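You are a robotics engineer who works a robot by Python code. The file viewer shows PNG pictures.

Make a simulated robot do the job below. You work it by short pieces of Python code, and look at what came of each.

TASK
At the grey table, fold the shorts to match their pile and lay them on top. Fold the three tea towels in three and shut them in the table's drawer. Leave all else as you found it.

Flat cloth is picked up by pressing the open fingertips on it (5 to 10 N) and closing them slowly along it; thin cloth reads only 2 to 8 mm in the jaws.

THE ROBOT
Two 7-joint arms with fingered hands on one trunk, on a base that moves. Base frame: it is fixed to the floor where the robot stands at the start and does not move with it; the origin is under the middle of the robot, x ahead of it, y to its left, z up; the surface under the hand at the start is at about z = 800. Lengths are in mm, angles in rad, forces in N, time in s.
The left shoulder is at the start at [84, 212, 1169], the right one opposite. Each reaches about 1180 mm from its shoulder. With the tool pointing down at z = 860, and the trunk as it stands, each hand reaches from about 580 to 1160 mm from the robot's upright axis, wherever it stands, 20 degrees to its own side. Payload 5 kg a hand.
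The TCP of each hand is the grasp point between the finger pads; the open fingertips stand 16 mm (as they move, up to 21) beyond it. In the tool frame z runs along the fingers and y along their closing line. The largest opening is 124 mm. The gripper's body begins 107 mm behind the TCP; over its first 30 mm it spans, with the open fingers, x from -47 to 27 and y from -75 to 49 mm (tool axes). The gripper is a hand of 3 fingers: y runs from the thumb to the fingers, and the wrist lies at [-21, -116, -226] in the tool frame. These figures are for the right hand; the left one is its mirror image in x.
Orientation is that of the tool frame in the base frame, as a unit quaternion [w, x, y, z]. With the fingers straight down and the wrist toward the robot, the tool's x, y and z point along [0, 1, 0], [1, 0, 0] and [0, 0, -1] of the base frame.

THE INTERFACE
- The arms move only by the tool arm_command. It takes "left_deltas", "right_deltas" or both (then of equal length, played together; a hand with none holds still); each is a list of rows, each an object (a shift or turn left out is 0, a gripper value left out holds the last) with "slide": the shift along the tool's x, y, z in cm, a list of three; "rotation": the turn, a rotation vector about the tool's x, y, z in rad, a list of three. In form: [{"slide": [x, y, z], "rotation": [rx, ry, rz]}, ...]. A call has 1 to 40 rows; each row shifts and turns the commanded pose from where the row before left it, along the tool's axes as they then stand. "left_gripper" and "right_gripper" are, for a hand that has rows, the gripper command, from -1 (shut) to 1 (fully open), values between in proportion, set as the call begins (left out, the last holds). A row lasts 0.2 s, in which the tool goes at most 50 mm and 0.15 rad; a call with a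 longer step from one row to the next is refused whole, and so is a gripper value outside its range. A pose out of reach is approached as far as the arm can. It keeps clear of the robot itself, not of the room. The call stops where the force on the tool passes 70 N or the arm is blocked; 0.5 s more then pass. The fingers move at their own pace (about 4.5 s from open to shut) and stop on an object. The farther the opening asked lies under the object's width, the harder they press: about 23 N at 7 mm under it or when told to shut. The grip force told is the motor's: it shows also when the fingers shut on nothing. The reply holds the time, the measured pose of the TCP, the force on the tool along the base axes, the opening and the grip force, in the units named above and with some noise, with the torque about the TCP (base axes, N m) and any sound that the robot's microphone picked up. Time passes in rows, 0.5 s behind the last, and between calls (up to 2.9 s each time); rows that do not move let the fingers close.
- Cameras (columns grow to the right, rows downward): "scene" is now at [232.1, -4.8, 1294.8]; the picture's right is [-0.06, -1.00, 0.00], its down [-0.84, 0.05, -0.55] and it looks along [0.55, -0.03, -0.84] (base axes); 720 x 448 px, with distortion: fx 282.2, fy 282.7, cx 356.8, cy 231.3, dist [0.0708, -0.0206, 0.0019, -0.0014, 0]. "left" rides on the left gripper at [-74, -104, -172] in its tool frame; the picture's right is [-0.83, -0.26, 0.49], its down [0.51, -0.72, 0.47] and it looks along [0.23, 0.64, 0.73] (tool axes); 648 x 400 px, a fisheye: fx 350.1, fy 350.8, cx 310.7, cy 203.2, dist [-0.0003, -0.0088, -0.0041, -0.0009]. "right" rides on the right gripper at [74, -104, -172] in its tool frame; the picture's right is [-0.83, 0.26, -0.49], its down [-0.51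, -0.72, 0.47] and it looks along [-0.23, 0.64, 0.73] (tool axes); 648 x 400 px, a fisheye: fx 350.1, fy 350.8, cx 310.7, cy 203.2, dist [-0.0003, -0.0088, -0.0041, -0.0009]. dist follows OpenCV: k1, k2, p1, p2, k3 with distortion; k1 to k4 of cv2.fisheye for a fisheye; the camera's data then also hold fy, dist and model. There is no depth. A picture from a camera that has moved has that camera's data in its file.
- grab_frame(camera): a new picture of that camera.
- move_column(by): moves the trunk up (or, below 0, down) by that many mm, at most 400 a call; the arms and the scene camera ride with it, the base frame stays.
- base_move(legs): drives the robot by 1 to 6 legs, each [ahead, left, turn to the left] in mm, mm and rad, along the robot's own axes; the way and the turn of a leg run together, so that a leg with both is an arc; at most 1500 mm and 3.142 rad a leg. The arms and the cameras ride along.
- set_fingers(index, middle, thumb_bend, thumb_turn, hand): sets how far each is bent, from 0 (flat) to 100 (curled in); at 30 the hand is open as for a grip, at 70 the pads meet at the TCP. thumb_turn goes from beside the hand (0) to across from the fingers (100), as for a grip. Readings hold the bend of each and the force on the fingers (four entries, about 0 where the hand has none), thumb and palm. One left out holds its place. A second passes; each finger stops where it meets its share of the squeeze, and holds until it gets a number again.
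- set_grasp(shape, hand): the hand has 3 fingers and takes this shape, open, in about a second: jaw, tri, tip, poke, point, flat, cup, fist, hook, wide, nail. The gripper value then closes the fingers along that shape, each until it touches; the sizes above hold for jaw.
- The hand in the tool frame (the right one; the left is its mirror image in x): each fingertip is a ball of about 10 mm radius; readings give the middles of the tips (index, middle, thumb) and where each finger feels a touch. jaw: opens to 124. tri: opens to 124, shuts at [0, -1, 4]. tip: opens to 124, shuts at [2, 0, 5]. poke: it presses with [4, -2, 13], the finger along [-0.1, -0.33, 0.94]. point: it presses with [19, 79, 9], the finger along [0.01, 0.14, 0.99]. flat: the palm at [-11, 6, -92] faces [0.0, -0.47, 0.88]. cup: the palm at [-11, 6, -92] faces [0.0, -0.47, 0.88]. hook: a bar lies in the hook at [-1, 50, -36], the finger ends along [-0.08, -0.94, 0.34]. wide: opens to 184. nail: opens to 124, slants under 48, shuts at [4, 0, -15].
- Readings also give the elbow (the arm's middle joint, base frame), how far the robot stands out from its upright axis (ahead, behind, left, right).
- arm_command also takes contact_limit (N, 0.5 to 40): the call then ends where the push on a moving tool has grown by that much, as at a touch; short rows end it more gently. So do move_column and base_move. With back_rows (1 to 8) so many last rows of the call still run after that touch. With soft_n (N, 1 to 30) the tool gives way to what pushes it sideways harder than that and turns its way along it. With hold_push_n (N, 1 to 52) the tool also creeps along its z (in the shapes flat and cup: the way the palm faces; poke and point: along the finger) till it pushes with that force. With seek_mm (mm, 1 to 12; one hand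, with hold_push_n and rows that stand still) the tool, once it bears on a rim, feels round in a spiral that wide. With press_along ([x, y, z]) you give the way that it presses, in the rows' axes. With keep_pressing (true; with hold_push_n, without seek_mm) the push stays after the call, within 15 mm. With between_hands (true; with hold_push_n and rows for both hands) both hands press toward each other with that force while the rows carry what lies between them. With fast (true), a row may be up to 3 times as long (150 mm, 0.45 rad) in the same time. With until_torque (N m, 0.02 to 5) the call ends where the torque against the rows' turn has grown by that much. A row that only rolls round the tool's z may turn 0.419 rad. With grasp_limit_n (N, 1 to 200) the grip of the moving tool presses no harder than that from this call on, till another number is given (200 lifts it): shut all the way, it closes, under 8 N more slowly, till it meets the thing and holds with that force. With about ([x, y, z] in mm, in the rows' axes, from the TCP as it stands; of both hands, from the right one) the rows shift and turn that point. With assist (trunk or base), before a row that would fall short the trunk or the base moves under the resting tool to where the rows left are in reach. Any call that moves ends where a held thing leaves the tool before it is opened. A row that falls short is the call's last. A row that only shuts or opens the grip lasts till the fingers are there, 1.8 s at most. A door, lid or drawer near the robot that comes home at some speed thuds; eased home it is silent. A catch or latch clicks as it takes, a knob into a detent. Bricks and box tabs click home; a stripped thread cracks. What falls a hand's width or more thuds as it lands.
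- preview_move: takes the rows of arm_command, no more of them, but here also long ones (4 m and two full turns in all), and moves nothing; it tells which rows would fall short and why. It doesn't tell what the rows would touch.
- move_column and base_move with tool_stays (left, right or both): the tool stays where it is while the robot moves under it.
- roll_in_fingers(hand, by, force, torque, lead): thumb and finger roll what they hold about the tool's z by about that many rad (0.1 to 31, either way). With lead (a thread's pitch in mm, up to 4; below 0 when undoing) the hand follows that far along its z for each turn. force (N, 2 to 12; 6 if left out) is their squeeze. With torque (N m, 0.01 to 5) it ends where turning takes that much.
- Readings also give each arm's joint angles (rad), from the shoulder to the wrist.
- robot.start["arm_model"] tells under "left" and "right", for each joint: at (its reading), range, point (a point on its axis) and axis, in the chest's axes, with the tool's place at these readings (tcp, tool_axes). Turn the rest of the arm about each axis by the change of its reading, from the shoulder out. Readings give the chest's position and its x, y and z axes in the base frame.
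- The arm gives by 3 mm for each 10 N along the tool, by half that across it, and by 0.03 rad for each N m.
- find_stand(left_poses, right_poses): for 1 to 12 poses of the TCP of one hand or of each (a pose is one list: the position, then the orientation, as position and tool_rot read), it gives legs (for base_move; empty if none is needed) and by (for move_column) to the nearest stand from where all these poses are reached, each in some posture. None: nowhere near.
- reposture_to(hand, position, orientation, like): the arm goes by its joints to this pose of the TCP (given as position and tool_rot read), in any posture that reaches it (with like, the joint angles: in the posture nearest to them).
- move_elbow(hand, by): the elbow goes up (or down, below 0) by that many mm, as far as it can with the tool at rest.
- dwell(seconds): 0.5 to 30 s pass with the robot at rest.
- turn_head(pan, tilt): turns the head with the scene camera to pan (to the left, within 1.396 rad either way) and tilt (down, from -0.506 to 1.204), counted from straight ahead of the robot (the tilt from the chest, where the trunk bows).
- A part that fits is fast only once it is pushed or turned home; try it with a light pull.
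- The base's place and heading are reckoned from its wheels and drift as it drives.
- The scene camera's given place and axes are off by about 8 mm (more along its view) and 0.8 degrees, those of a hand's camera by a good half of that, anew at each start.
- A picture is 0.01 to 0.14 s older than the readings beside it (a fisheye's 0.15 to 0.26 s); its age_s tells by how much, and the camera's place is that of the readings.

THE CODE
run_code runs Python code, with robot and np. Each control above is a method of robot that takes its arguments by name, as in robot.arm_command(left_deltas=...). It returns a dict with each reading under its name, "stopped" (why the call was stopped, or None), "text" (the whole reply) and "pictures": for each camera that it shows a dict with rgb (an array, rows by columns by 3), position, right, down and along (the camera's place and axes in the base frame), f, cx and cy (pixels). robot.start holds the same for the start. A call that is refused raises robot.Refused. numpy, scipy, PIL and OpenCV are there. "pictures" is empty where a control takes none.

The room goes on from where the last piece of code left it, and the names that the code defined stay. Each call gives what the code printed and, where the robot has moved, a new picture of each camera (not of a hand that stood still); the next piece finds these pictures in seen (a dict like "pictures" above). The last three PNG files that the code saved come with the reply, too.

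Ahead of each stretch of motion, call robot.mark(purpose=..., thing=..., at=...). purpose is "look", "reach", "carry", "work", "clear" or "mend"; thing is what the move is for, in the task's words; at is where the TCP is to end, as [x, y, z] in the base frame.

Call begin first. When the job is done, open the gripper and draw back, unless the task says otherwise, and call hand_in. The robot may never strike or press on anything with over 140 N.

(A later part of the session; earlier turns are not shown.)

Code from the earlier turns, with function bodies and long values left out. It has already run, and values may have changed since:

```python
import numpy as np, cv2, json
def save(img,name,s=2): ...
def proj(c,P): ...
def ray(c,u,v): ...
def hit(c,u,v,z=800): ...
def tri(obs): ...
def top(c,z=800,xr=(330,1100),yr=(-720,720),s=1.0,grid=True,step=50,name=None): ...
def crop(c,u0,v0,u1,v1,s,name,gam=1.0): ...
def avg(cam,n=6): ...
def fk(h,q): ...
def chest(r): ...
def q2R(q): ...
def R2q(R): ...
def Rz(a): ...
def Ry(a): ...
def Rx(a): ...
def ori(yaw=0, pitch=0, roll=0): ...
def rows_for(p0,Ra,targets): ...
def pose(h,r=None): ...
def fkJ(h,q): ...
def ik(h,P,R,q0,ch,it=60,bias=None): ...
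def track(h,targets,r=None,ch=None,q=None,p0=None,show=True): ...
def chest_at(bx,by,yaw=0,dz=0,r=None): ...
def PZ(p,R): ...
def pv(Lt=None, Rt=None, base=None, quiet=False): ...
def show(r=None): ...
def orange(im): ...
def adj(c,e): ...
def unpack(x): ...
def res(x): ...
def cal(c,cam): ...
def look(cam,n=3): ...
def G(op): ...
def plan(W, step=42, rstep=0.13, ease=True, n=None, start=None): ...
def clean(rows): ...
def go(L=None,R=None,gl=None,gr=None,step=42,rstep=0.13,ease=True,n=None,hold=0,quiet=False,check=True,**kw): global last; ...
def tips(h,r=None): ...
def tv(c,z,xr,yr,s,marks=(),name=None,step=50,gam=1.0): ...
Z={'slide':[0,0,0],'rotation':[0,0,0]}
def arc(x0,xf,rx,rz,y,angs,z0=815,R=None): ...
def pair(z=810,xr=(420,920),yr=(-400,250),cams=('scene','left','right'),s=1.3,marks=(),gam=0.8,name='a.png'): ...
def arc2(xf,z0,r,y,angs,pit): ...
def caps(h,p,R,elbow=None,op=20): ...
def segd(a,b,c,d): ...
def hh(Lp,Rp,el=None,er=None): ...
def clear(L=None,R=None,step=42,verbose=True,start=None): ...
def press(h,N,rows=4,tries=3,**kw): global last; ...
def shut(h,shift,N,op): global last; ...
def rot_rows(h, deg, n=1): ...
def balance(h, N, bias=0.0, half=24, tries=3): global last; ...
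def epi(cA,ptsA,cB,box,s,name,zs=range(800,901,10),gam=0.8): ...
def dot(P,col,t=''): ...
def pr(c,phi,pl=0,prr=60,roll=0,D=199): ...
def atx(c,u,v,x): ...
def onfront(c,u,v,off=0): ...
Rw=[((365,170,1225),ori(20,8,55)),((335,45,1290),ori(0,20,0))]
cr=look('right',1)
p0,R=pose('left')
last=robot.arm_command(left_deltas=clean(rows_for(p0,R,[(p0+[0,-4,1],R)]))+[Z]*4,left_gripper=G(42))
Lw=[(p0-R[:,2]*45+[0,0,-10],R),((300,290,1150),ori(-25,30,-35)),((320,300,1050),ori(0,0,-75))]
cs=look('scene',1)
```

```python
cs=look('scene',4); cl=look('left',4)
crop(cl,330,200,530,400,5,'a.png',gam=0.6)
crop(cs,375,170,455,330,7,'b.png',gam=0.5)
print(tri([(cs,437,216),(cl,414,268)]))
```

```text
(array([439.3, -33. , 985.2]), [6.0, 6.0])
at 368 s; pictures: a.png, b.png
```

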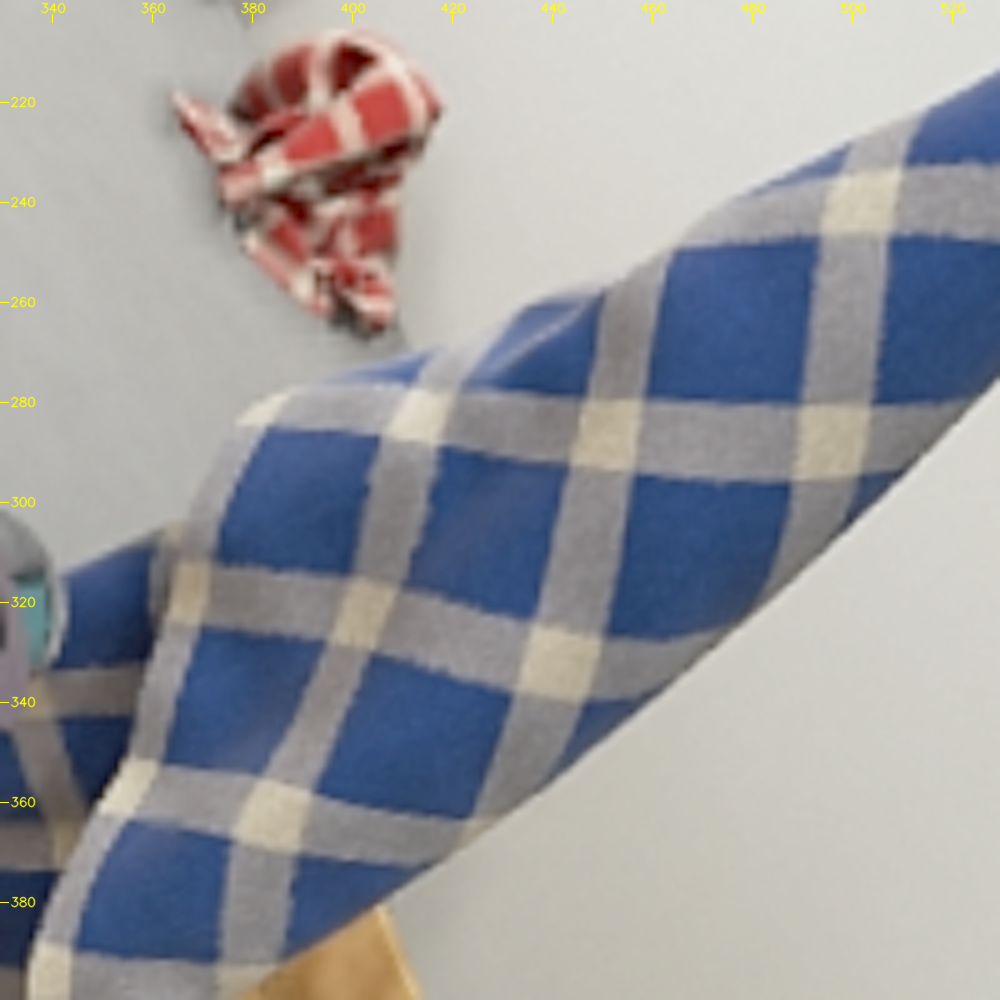

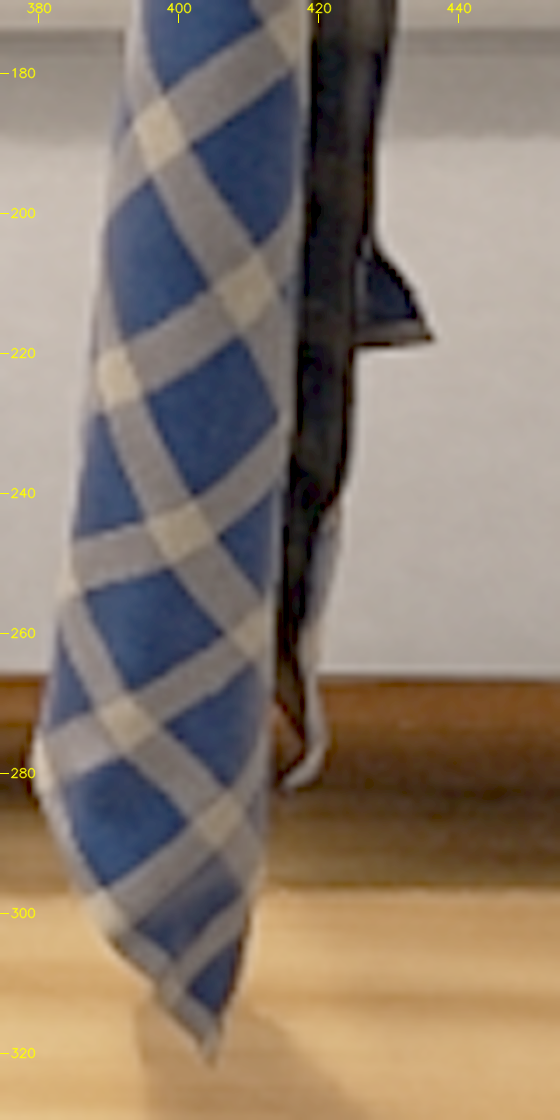

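```python
Rw=[((315,35,1290),ori(65,12)),((300,30,1290),ori(135,5))]
Lw=[((335,275,1040),ori(-12,0,-75)),((355,245,1030),ori(-25,0,-75))]
pv(Lw,Rw); clear(Lw,Rw)
robot.mark(purpose='reach',thing='blue tea towel',at=[355,245,1030])
go(L=Lw,R=Rw,step=30,rstep=0.14)
cs=look('scene',1); cl=look('left',1)
crop(cs,280,40,540,340,3,'a.png',gam=0.7)
```

```text
None every row is in reach
hand-hand min (283, 'fingers/fingers') at row 14 of 20 end (285, 'fingers/fingers')
rows 19
t 372.9 stopped None base [-430.8, 128.5, -0.003] chest [-363.9, 130.7, 1180.3] out [910.0, 280.0, 660.0, 480.0]
  left [354.8, 244.2, 1029.4] F [-0.4, 1.3, 0.4] open 41.5 gf 0.0 ff [0.0, 0.0, 0.1, 0.1, 0.1, 0.0] elbow [-48.9, 694.0, 1036.9] q [1.656, 0.89, -1.082, 1.52, 2.482, -0.855, 0.159]
  right [299.8, 29.7, 1289.7] F [-0.4, 0.1, -0.4] open 0.0 gf 23.3 ff [0.0, 0.1, 0.1, 0.0, 0.0, 0.0] elbow [80.0, -259.8, 1297.0] q [2.393, 0.454, -1.258, 1.07, 2.403, -2.011, -1.316]
  >> ["left joints allow a turn about the tool's z of: [1.92, -2.443]", "right joints allow a turn about the tool's z of: [3.84, 0.0]"]
at 374 s; pictures: scene, right, left, a.png
```

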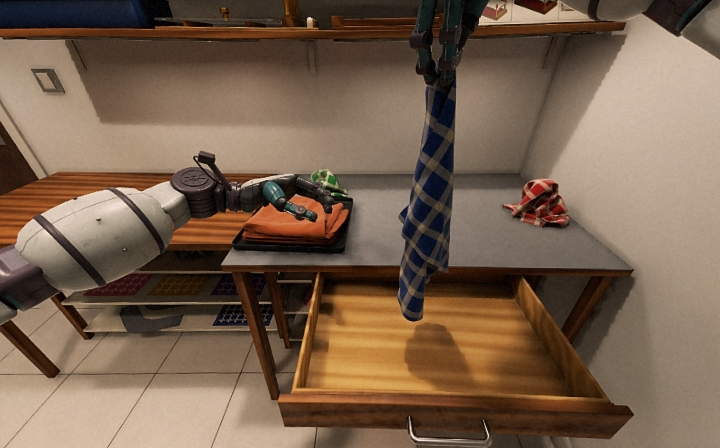

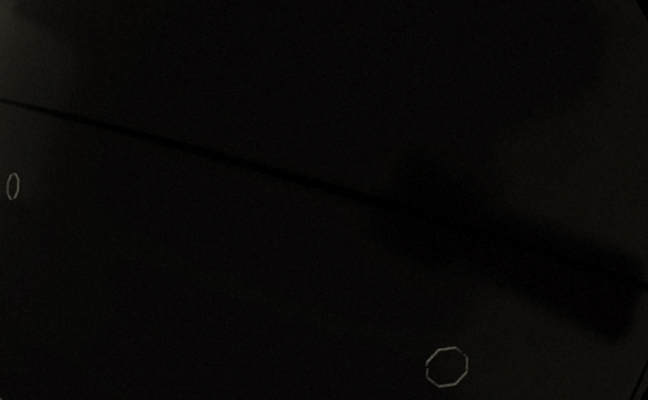

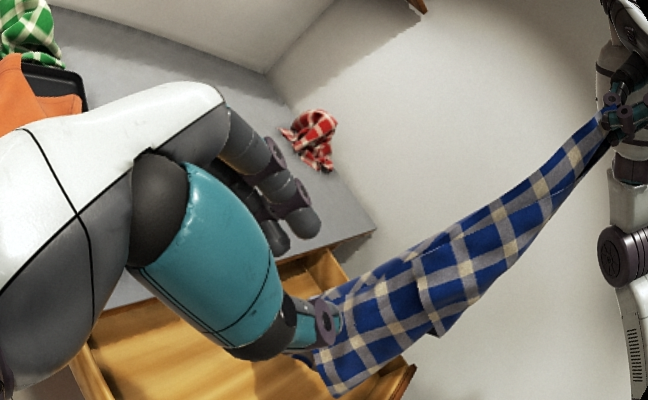

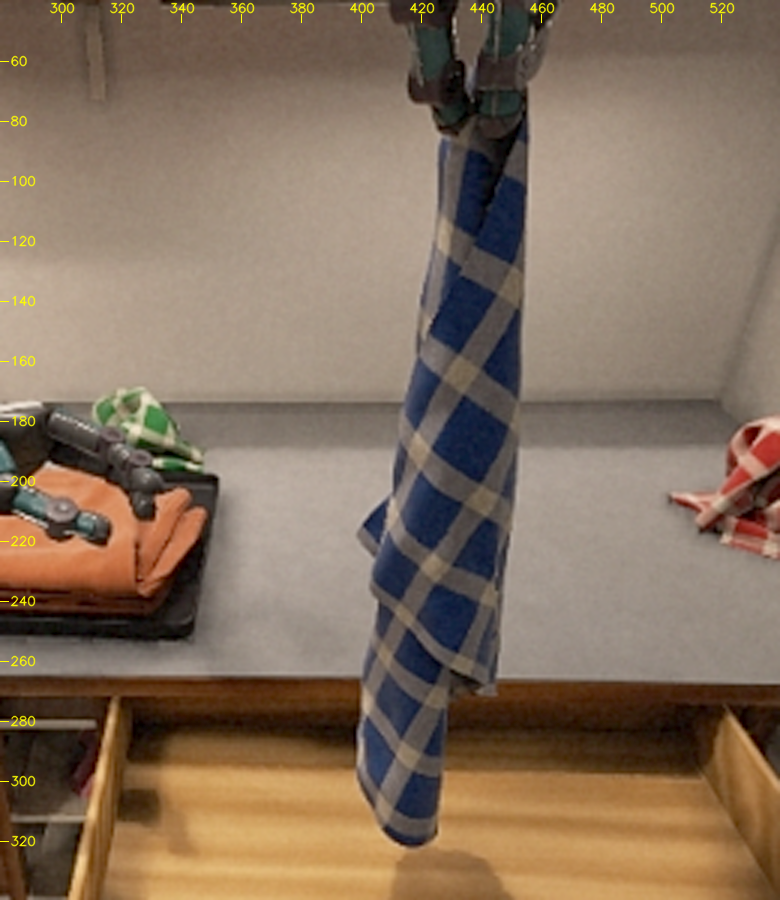

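```python
cs=look('scene',4); cl=look('left',4)
crop(cl,350,190,530,360,6,'a.png',gam=0.6)
crop(cs,385,170,465,290,9,'b.png',gam=0.5)
```

```text
at 375 s; pictures: a.png, b.png
```

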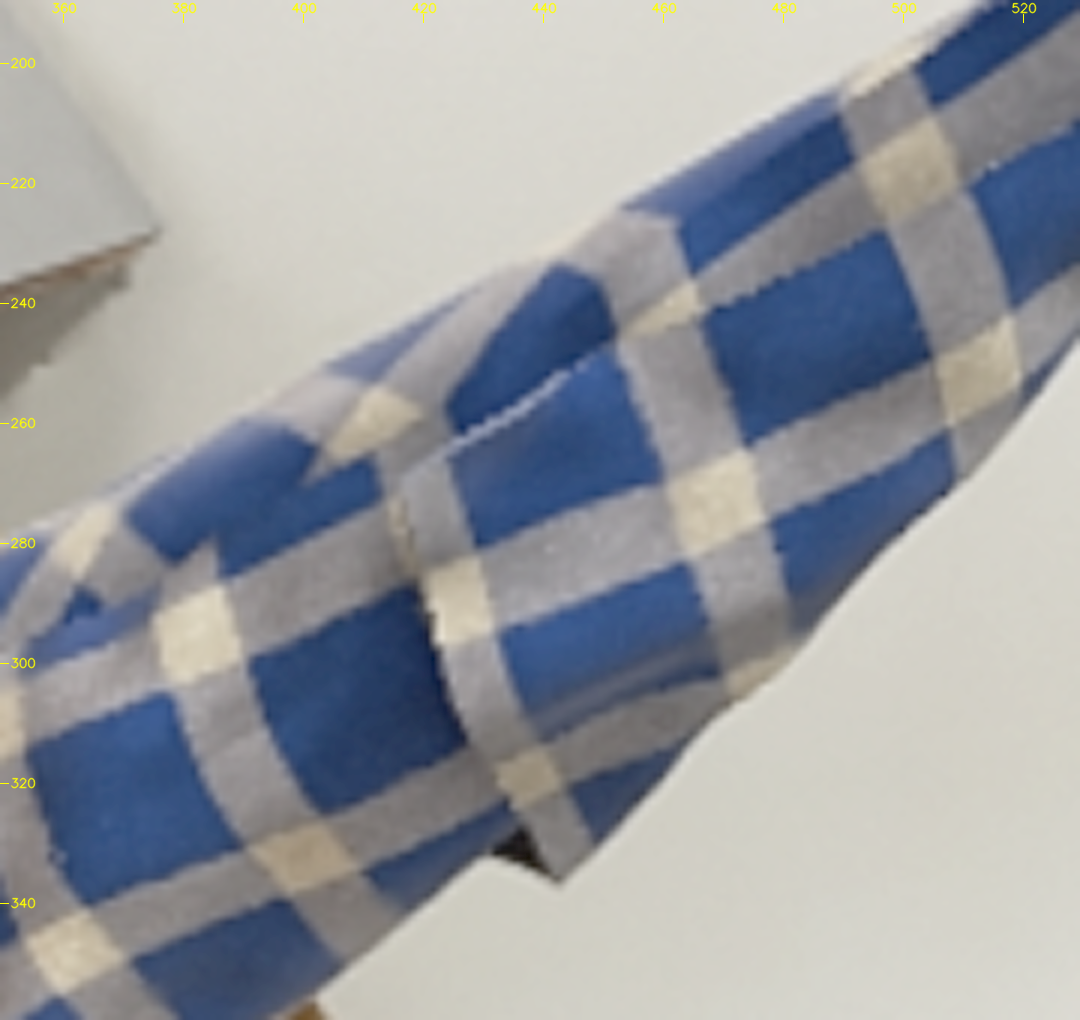

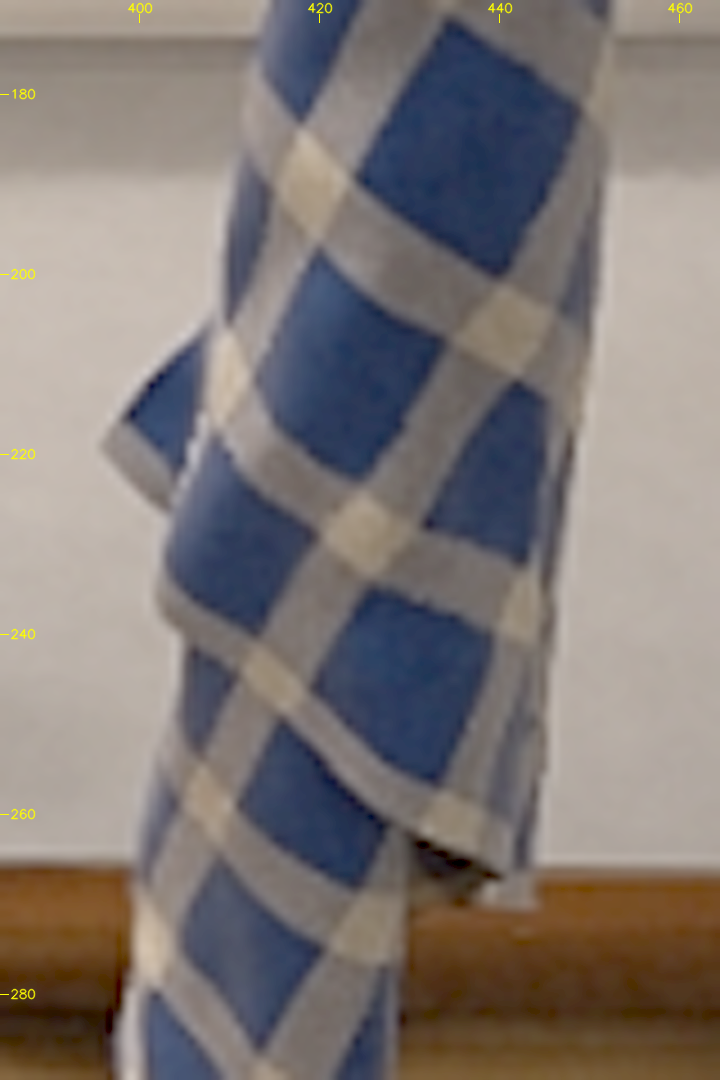

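```python
prs={'corner':((396,219),(416,268)),'c1':((403,228),(425,290)),'c2':((410,211),(468,273)),'c3':((414.5,245),(437,319)),'c4':((419,190),(512,252)),'edge':((407,206),(452,247))}
Q={}
for k,(a,b) in prs.items():
    Q[k],e=tri([(cs,*a),(cl,*b)]); print(k,Q[k],e)
epi(cl,[(425,290),(452,247),(436,258),(420,280)],cs,(385,180,435,260),14,'a.png',zs=range(980,1081,10),gam=0.5)
```

```text
corner [ 323.4   79.5 1032.7] [1.1, 1.1]
c1 [ 299.5   66.9 1024.7] [2.4, 2.4]
c2 [ 287.9   58.1 1070.2] [2.4, 2.4]
c3 [ 262.5   46.8 1010.5] [1.9, 1.9]
c4 [ 277.2   47.9 1118.6] [2.1, 2.1]
edge [ 318.    60.  1068.8] [1.1, 1.1]
at 375 s; pictures: a.png
```

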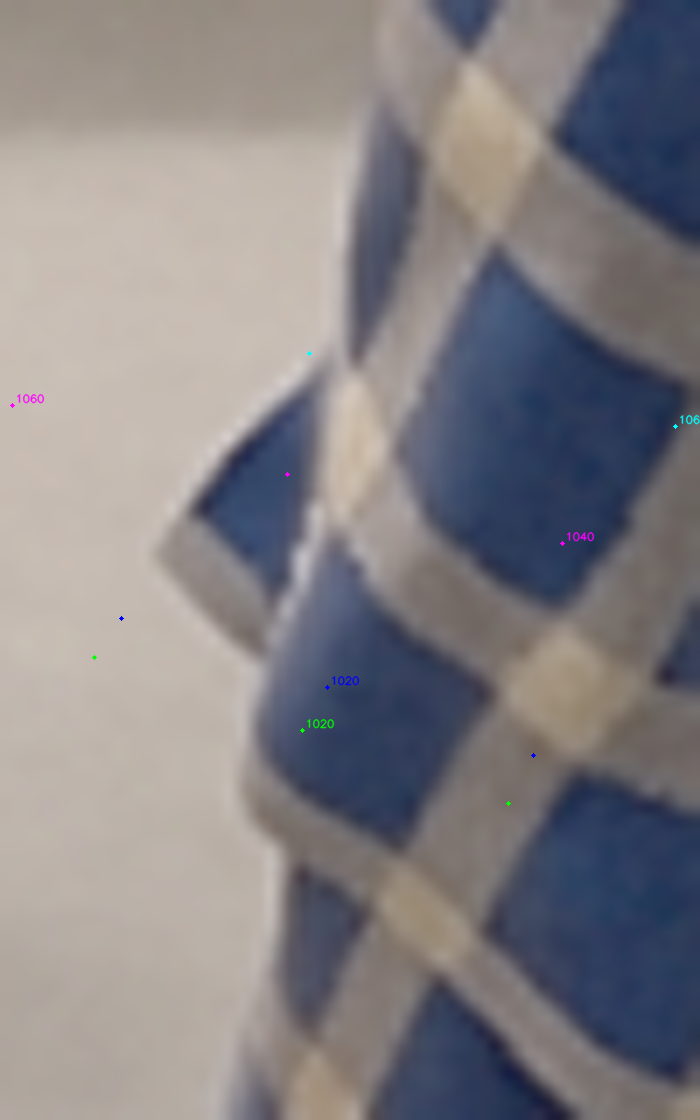

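```python
Rg=ori(-45,0,-82); P=np.array([310,70,1043.]); zt=Rg[:,2]
Lw=[(P-zt*100+[-15,20,-8],ori(-38,0,-80)),(P-zt*45,Rg),(P,Rg)]
pv(Lw,None); clear(Lw,None)
robot.mark(purpose='reach',thing='blue tea towel',at=list(P))
go(L=Lw,step=25,gl=G(28))
cs=look('scene',2); cl=look('left',2)
crop(cs,340,150,470,280,7,'a.png',gam=0.6)
crop(cl,240,160,460,380,4,'b.png',gam=0.6)
```

```text
None every row is in reach
hand-hand min (203, 'fingers/fingers') at row 6 of 7 end (203, 'prox/fingers')
rows 10
t 377.1 stopped None base [-430.8, 128.5, -0.003] chest [-363.9, 130.8, 1180.0] out [910.0, 280.0, 540.0, 480.0]
  left [311.1, 70.1, 1043.3] F [-0.7, 1.4, 0.9] open 27.5 gf 0.0 ff [0.0, 0.0, 0.1, 0.0, 0.0, 0.1] elbow [35.1, 572.9, 992.8] q [1.653, 0.567, -1.049, 1.422, 2.464, -1.025, 0.19]
  right [300.1, 30.0, 1289.5] F [-0.3, 0.0, -0.5] open 0.0 gf 23.4 ff [0.0, 0.0, 0.0, 0.1, 0.0, 0.0] elbow [80.1, -259.1, 1297.2] q [2.393, 0.454, -1.258, 1.068, 2.403, -2.011, -1.316]
  >> ["left joints allow a turn about the tool's z of: [1.745, -2.269]"]
at 378 s; pictures: scene, left, a.png, b.png
```

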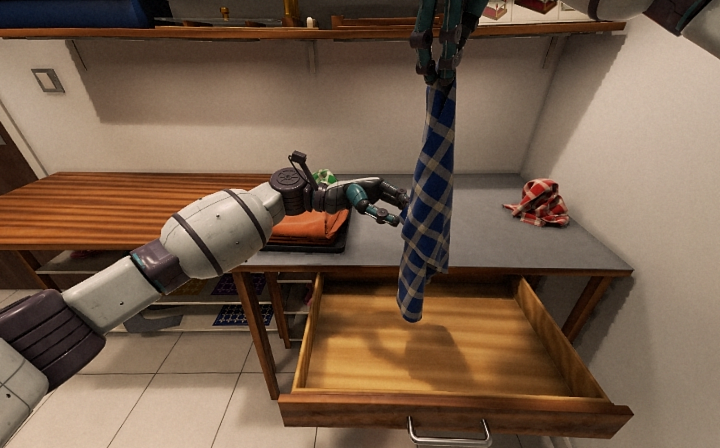

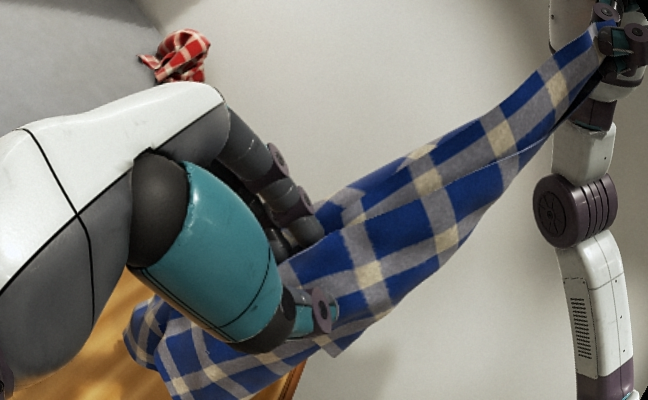

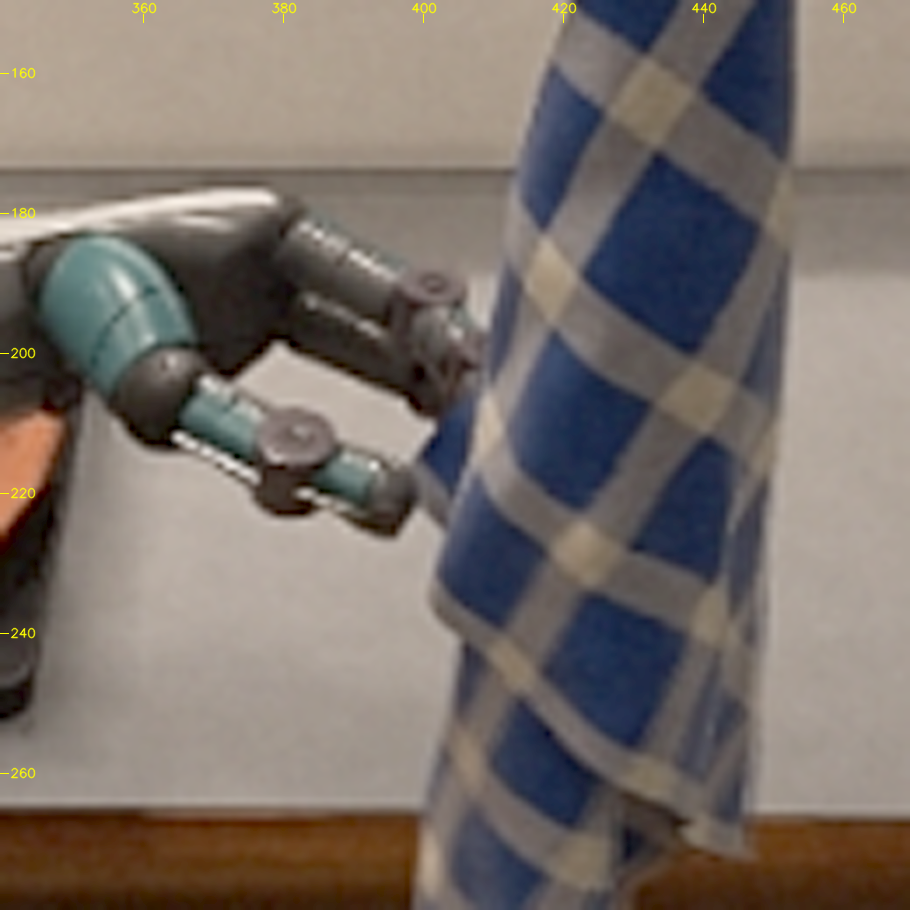

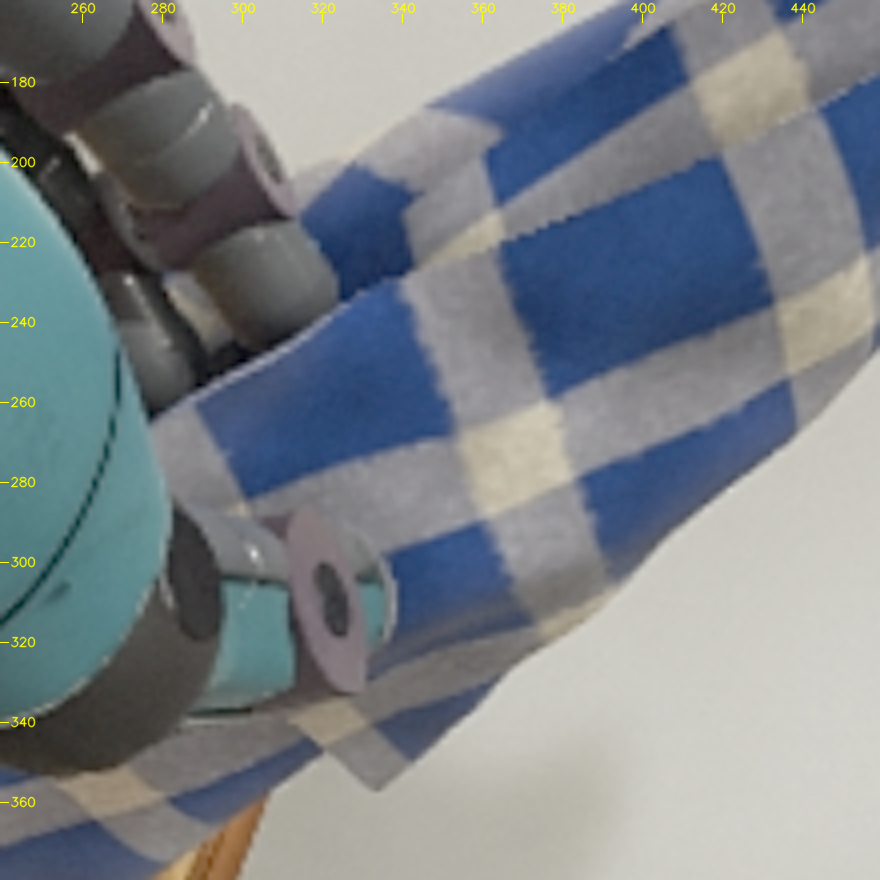

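```python
p0,R=pose('left')
last=robot.arm_command(left_deltas=clean(rows_for(p0,R,[(p0+R[:,2]*3,R),(p0+R[:,2]*6,R)]))+[Z]*4,left_gripper=-1)
print(last['left_fingertips'],last['left_contact_force'])
cl=look('left',1); crop(cl,240,160,460,380,4,'b.png',gam=0.6)
Rw=[((320,5,1260),ori(85,6)),((350,-35,1225),ori(35,8)),((380,-58,1200),ori(2.3,10))]
Lw=[((325,120,1075),ori(-30,3,-65)),((355,165,1140),ori(-12,7,-35)),((370.5,180,1200),ori(2.3,10,0))]
pv(Lw,Rw); clear(Lw,Rw)
robot.mark(purpose='work',thing='blue tea towel',at=[370,180,1200])
go(L=Lw,R=Rw,step=30,rstep=0.14)
cs=look('scene',1)
crop(cs,260,40,580,360,3,'a.png',gam=0.7)
```

```text
[[-8.7, 6.4, 6.6], [15.5, 2.4, 4.9], [0.2, -11.6, 4.5]] [-0.7, 1.6, 0.7]
None every row is in reach
hand-hand min (24, 'cam/cam') at row 21 of 21 end (24, 'cam/cam')
rows 19
t 386.0 stopped None base [-430.8, 128.5, -0.003] chest [-364.1, 131.0, 1180.1] out [860.0, 280.0, 540.0, 640.0]
  left [370.3, 179.6, 1200.7] F [-0.2, 0.0, -0.7] open 0.0 gf 23.4 ff [0.0, 0.0, 0.0, 0.0, 0.1, 0.0] elbow [27.0, 591.9, 1335.9] q [2.55, 0.621, -1.611, 1.806, 1.182, -1.407, 1.255]
  right [379.8, -57.5, 1200.1] F [-0.5, 0.3, -0.2] open 0.0 gf 23.7 ff [0.0, 0.1, 0.0, 0.0, 0.0, 0.0] elbow [-49.1, -424.0, 1324.1] q [2.62, 0.871, -1.714, 1.826, 1.272, -1.225, 0.993]
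  >> ["left joints allow a turn about the tool's z of: [3.665, -2.269]", "right joints allow a turn about the tool's z of: [2.618, -3.491]"]
at 387 s; pictures: scene, right, left, b.png, a.png
```

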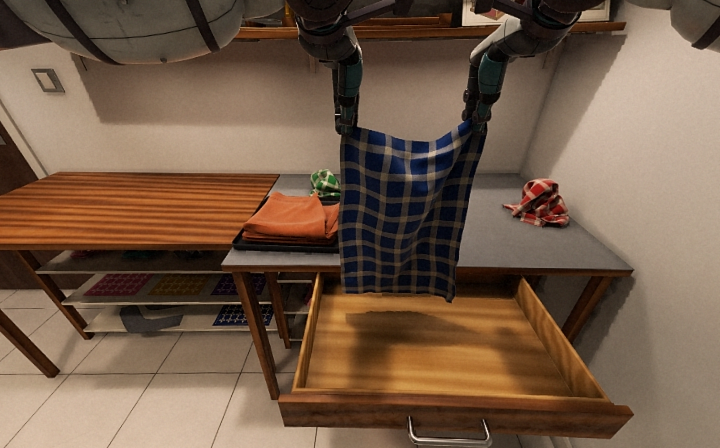

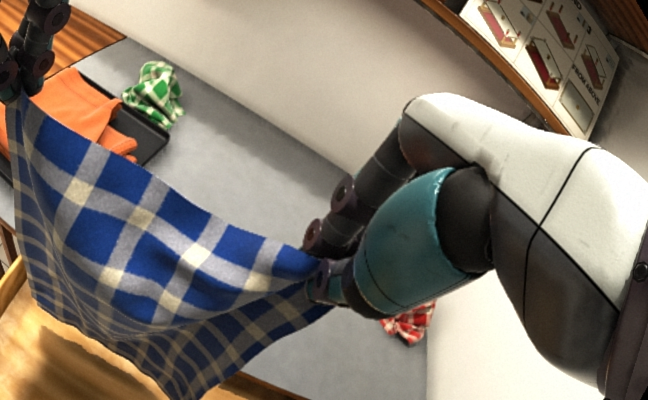

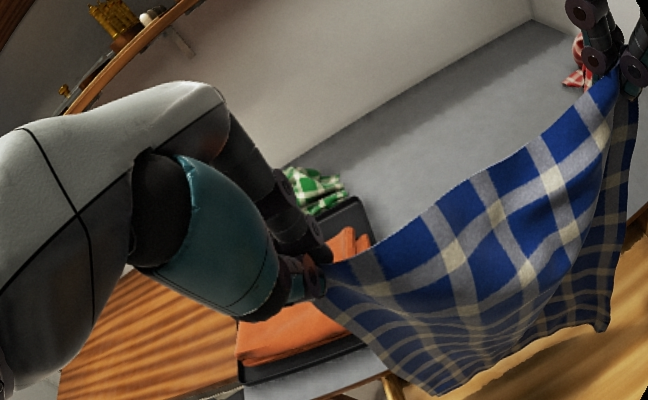

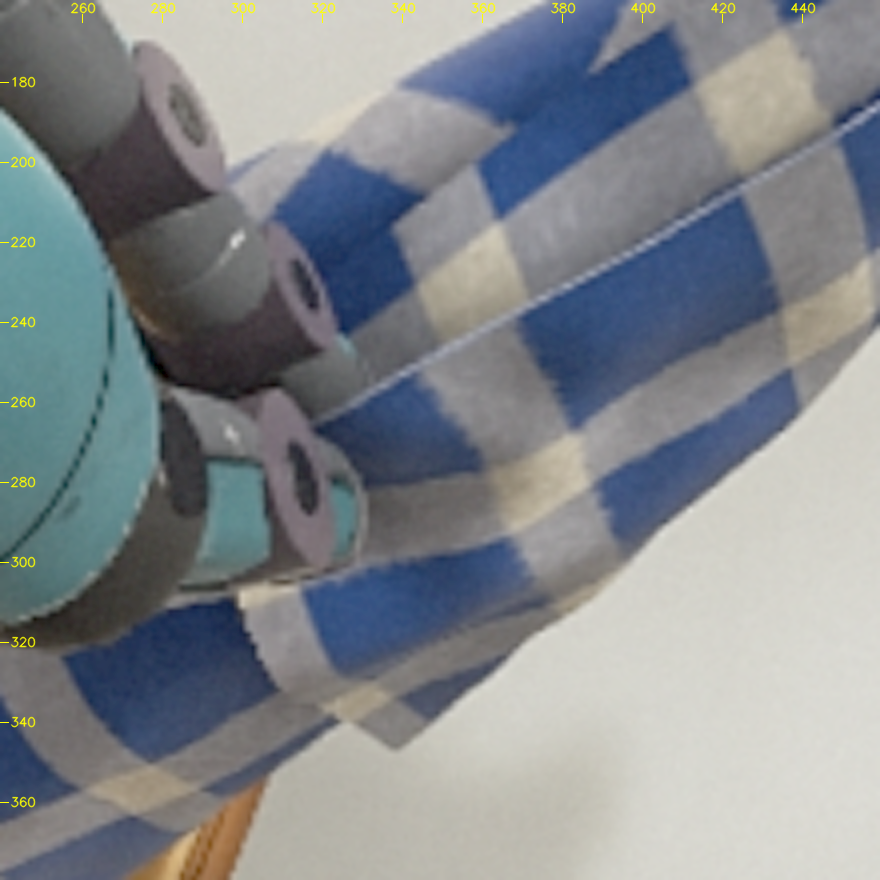

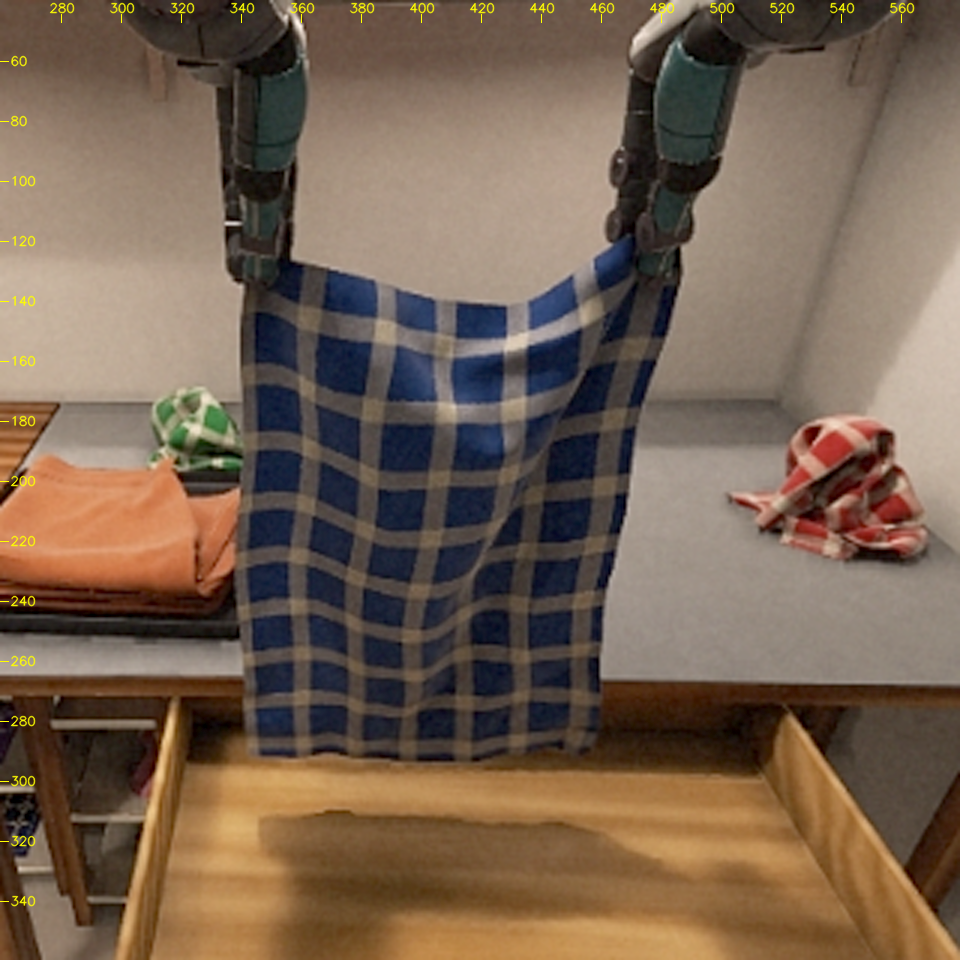

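```python
cs=look('scene',4); cl=look('left',4); cr=look('right',4)
crop(cs,325,105,500,305,6,'a.png',gam=0.6)
crop(cl,310,50,648,400,3,'b.png',gam=0.6)
crop(cr,0,80,340,400,3,'c.png',gam=0.6)
```

```text
at 390 s; pictures: a.png, b.png, c.png
```

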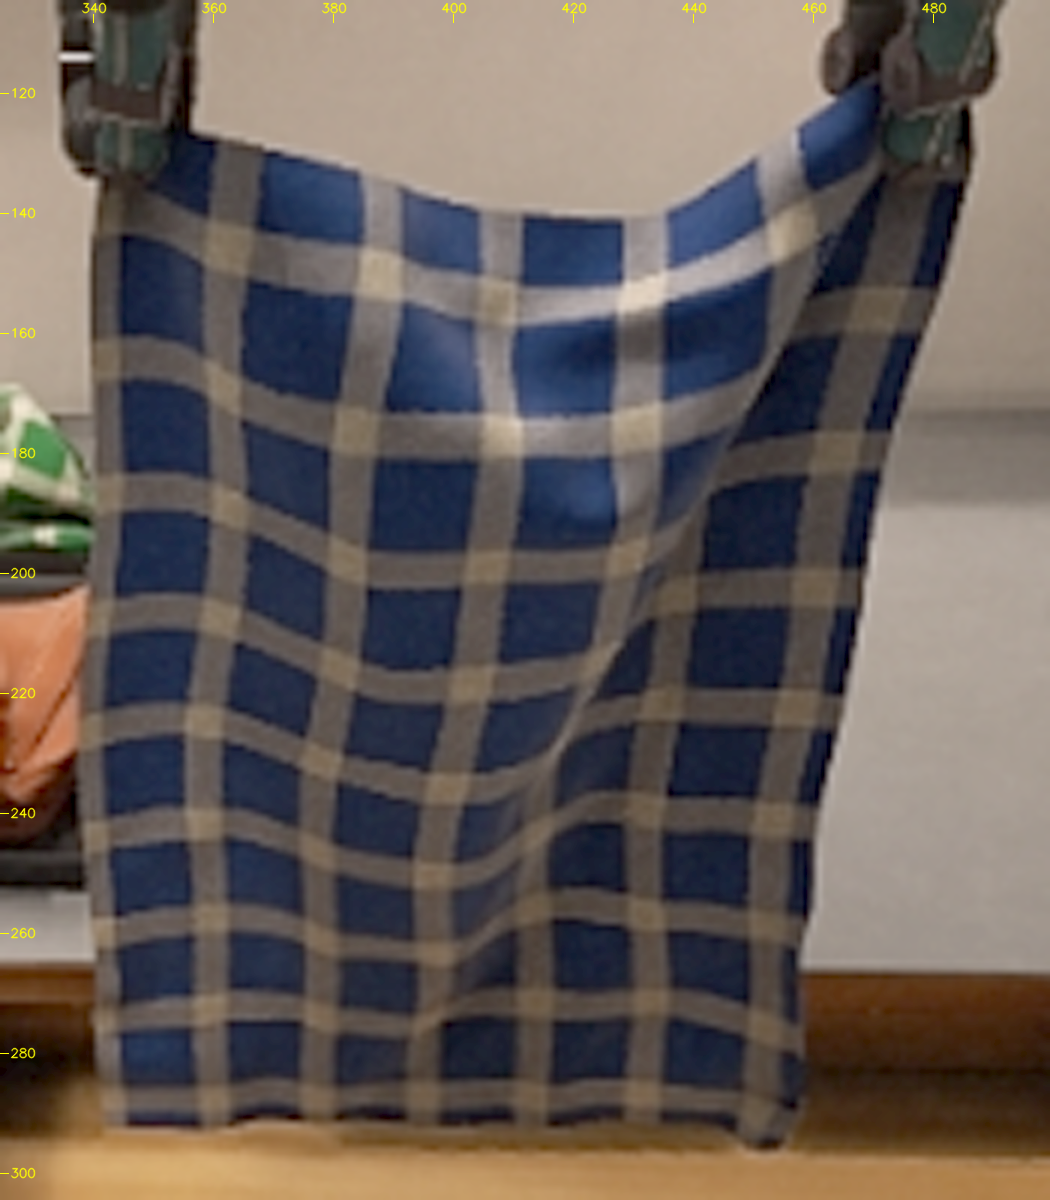

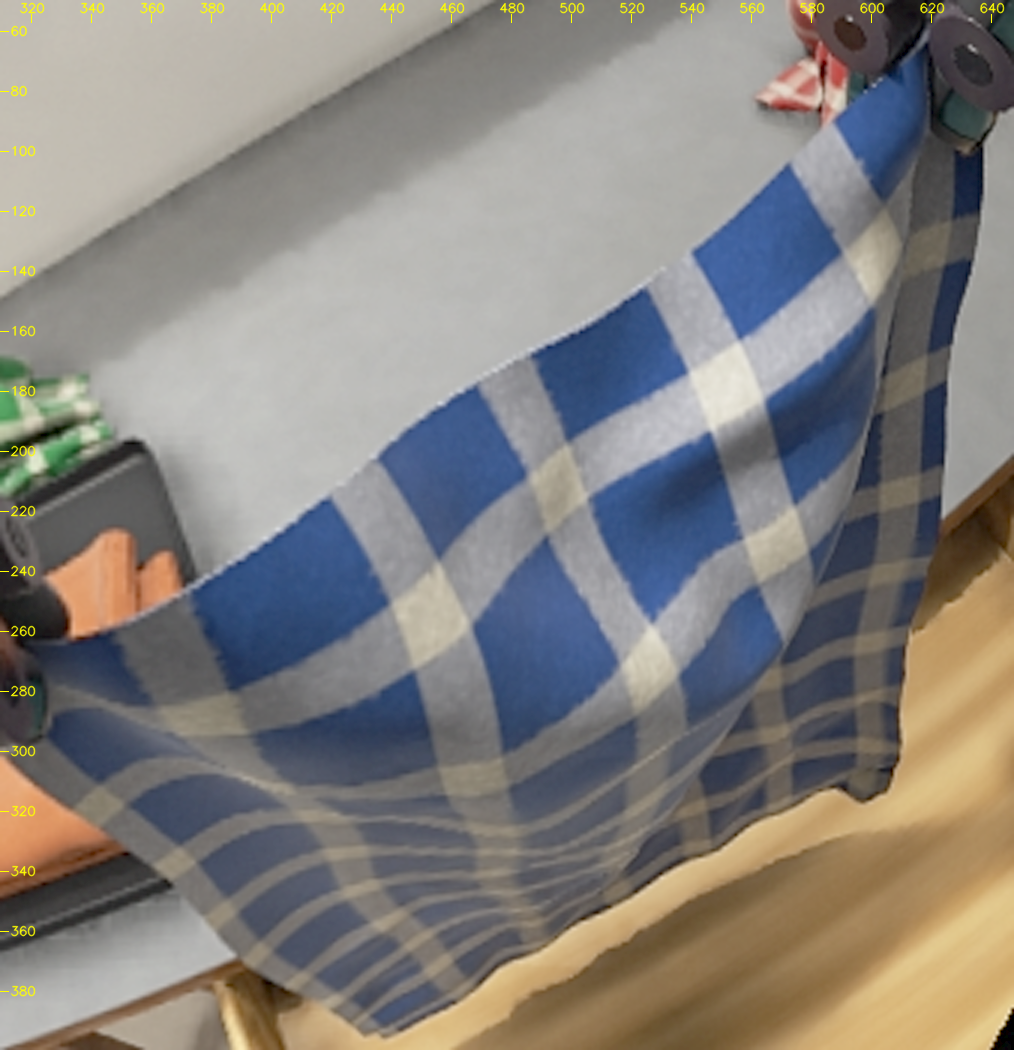

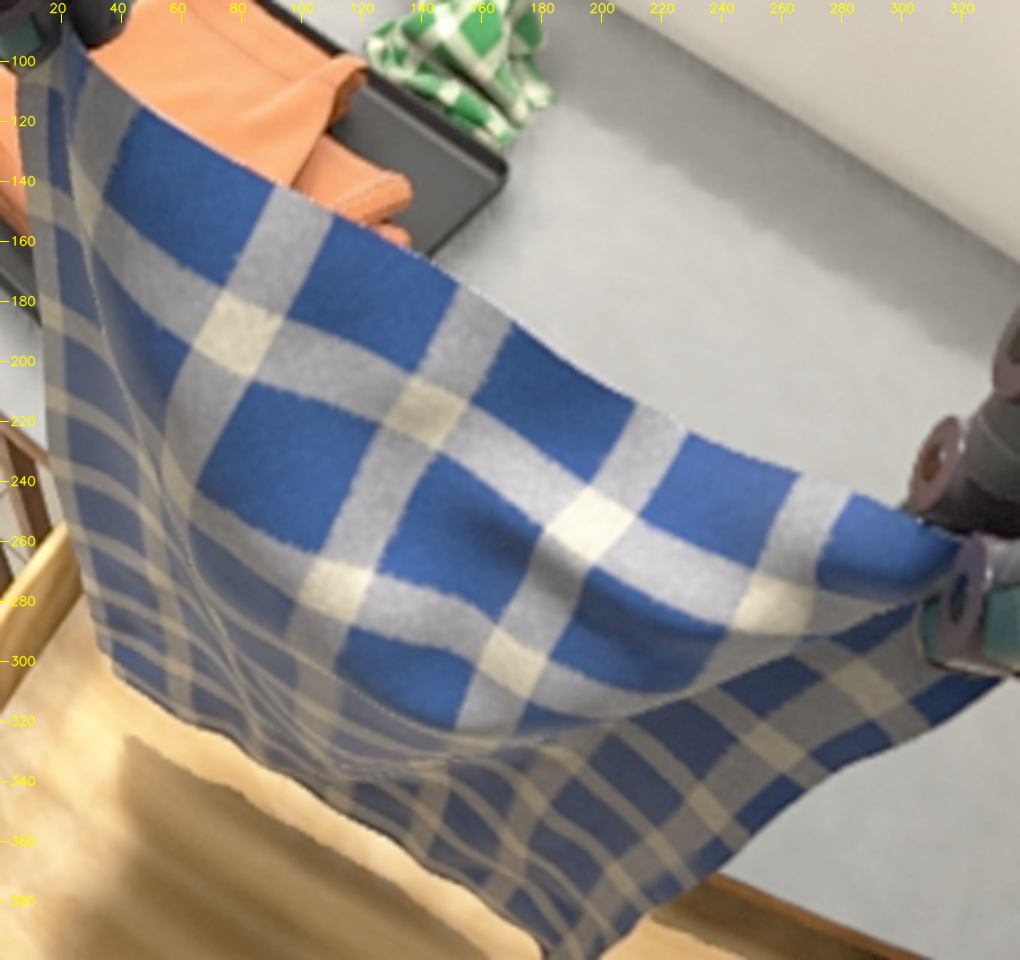

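```python
S=[(362,145),(388,150),(407,155),(431,153),(456,143)]; Lp=[(378,288),(453,255),(495,212),(552,180),(600,137)]; Rp=[(30,145),(80,191),(141,218),(197,255),(258,282)]
X=[]
for s,l,r in zip(S,Lp,Rp):
    p,e=tri([(cs,*s),(cl,*l),(cr,*r)]); X.append(p); print(p,e)
print(np.linalg.norm(np.diff(X,axis=0),axis=1))
print('BL',tri([(cs,342.5,292),(cl,433,394),(cr,37,303)]),'BR',tri([(cs,452,295.5),(cl,598,316)]))
S=[(471,156),(463,180),(459,202),(457,222),(455,241),(453,259),(452,275)]; Lp=[(618,132),(613,177),(612,215),(607,243),(603,265),(601,284),(600,298)]
X=[tri([(cs,*s),(cl,*l)]) for s,l in zip(S,Lp)]
for x in X: print(x)
```

```text
[ 361.7  150.2 1172.6] [1.7, 1.0, 1.7]
[ 363.5  100.5 1163.5] [0.9, 0.8, 1.2]
[ 386.5   60.  1146.7] [1.2, 0.4, 1.5]
[ 381.3   12.9 1152.3] [2.0, 0.6, 2.3]
[ 373.1  -28.8 1173.8] [1.5, 1.4, 2.5]
[50.6 49.6 47.7 47.7]
BL (array([381.1, 209.4, 762.2]), [3.6, 4.9, 1.4]) BR (array([358.3, -81. , 786.6]), [2.1, 2.1])
(array([ 387.2,  -65.5, 1145.3]), [0.2, 0.2])
(array([ 385.2,  -60.8, 1096. ]), [1.7, 1.7])
(array([ 377.9,  -60.2, 1048.5]), [1.9, 1.9])
(array([376.6, -63.1, 998. ]), [0.1, 0.1])
(array([375.3, -66.6, 946.5]), [0.7, 0.7])
(array([370.6, -69.7, 896.7]), [0.4, 0.4])
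(array([366.7, -74.8, 849.2]), [0.0, 0.0])
at 390 s; pictures: none, as the robot has not moved
```

```python
S=[(341.5,164),(341.5,186),(341,206),(340.5,225),(340.5,243),(341.5,259),(342,274),(343.5,288)]; Lp=[(343,318),(367,338),(383,354),(397,365),(408,373),(418,380),(426,386),(433,391)]
for s,l in zip(S,Lp): print(tri([(cs,*s),(cl,*l)]))
try:
    import numba; print('numba',numba.__version__)
except Exception as e: print(e)
import scipy; print(scipy.__version__)
```

```text
(array([ 376.6,  193.8, 1130.6]), [0.4, 0.4])
(array([ 376.7,  195.6, 1081.9]), [0.5, 0.5])
(array([ 376.5,  199.2, 1033.6]), [0.1, 0.1])
(array([378.5, 202.4, 982. ]), [0.1, 0.1])
(array([381.9, 205.4, 927.7]), [0.3, 0.3])
(array([382.5, 205.8, 877.3]), [1.2, 1.2])
(array([383.1, 207. , 826.2]), [1.9, 1.9])
(array([383.1, 206.5, 776. ]), [3.8, 3.8])
No module named 'numba'
1.16.1
at 390 s; pictures: none, as the robot has not moved
```

```python
UY=np.array([-np.sin(np.radians(2.3)),np.cos(np.radians(2.3)),0]); UX=np.array([UY[1],-UY[0],0])
def tw(x,z,pitch=10,D=278,dz=8,yc=72):
    c=np.array([375,yc,0.])+UX*(x-375); c[2]=z
    return (c+UY*D/2+[0,0,dz],ori(2.3,pitch)),(c-UY*D/2-[0,0,dz],ori(2.3,pitch))
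def tgo(W,**kw): return go(L=[w[0] for w in W],R=[w[1] for w in W],**kw)
robot.mark(purpose='work',thing='blue tea towel',at=list(tw(243,961)[0][0]))
tgo([tw(405,1160,D=268),tw(408,1112),tw(375,1092),tw(310,1030),tw(243,961)],step=22)
cs=look('scene',1); cl=look('left',1); cr=look('right',1)
crop(cs,290,160,560,420,4,'a.png',gam=0.6)
```

```text
rows 17
t 393.4 stopped None base [-430.7, 128.5, -0.003] chest [-363.9, 130.9, 1181.7] out [730.0, 280.0, 600.0, 700.0]
  left [237.8, 206.0, 968.8] F [0.6, -3.3, 0.5] open 0.0 gf 23.2 ff [0.0, 0.0, 0.1, 0.0, 0.0, 0.0] elbow [12.1, 653.0, 1233.8] q [2.321, 0.777, -1.785, 2.29, 0.792, -1.443, 1.655]
  right [248.2, -73.0, 954.2] F [-0.2, 3.2, 1.0] open 0.0 gf 23.3 ff [0.1, 0.1, 0.0, 0.1, 0.0, 0.1] elbow [-103.1, -491.0, 1219.0] q [2.365, 1.098, -1.881, 2.299, 0.775, -1.162, 1.374]
  >> ["left joints allow a turn about the tool's z of: [4.363, -1.396]", "right joints allow a turn about the tool's z of: [1.745, -4.014]"]
at 394 s; pictures: scene, right, left, a.png
```

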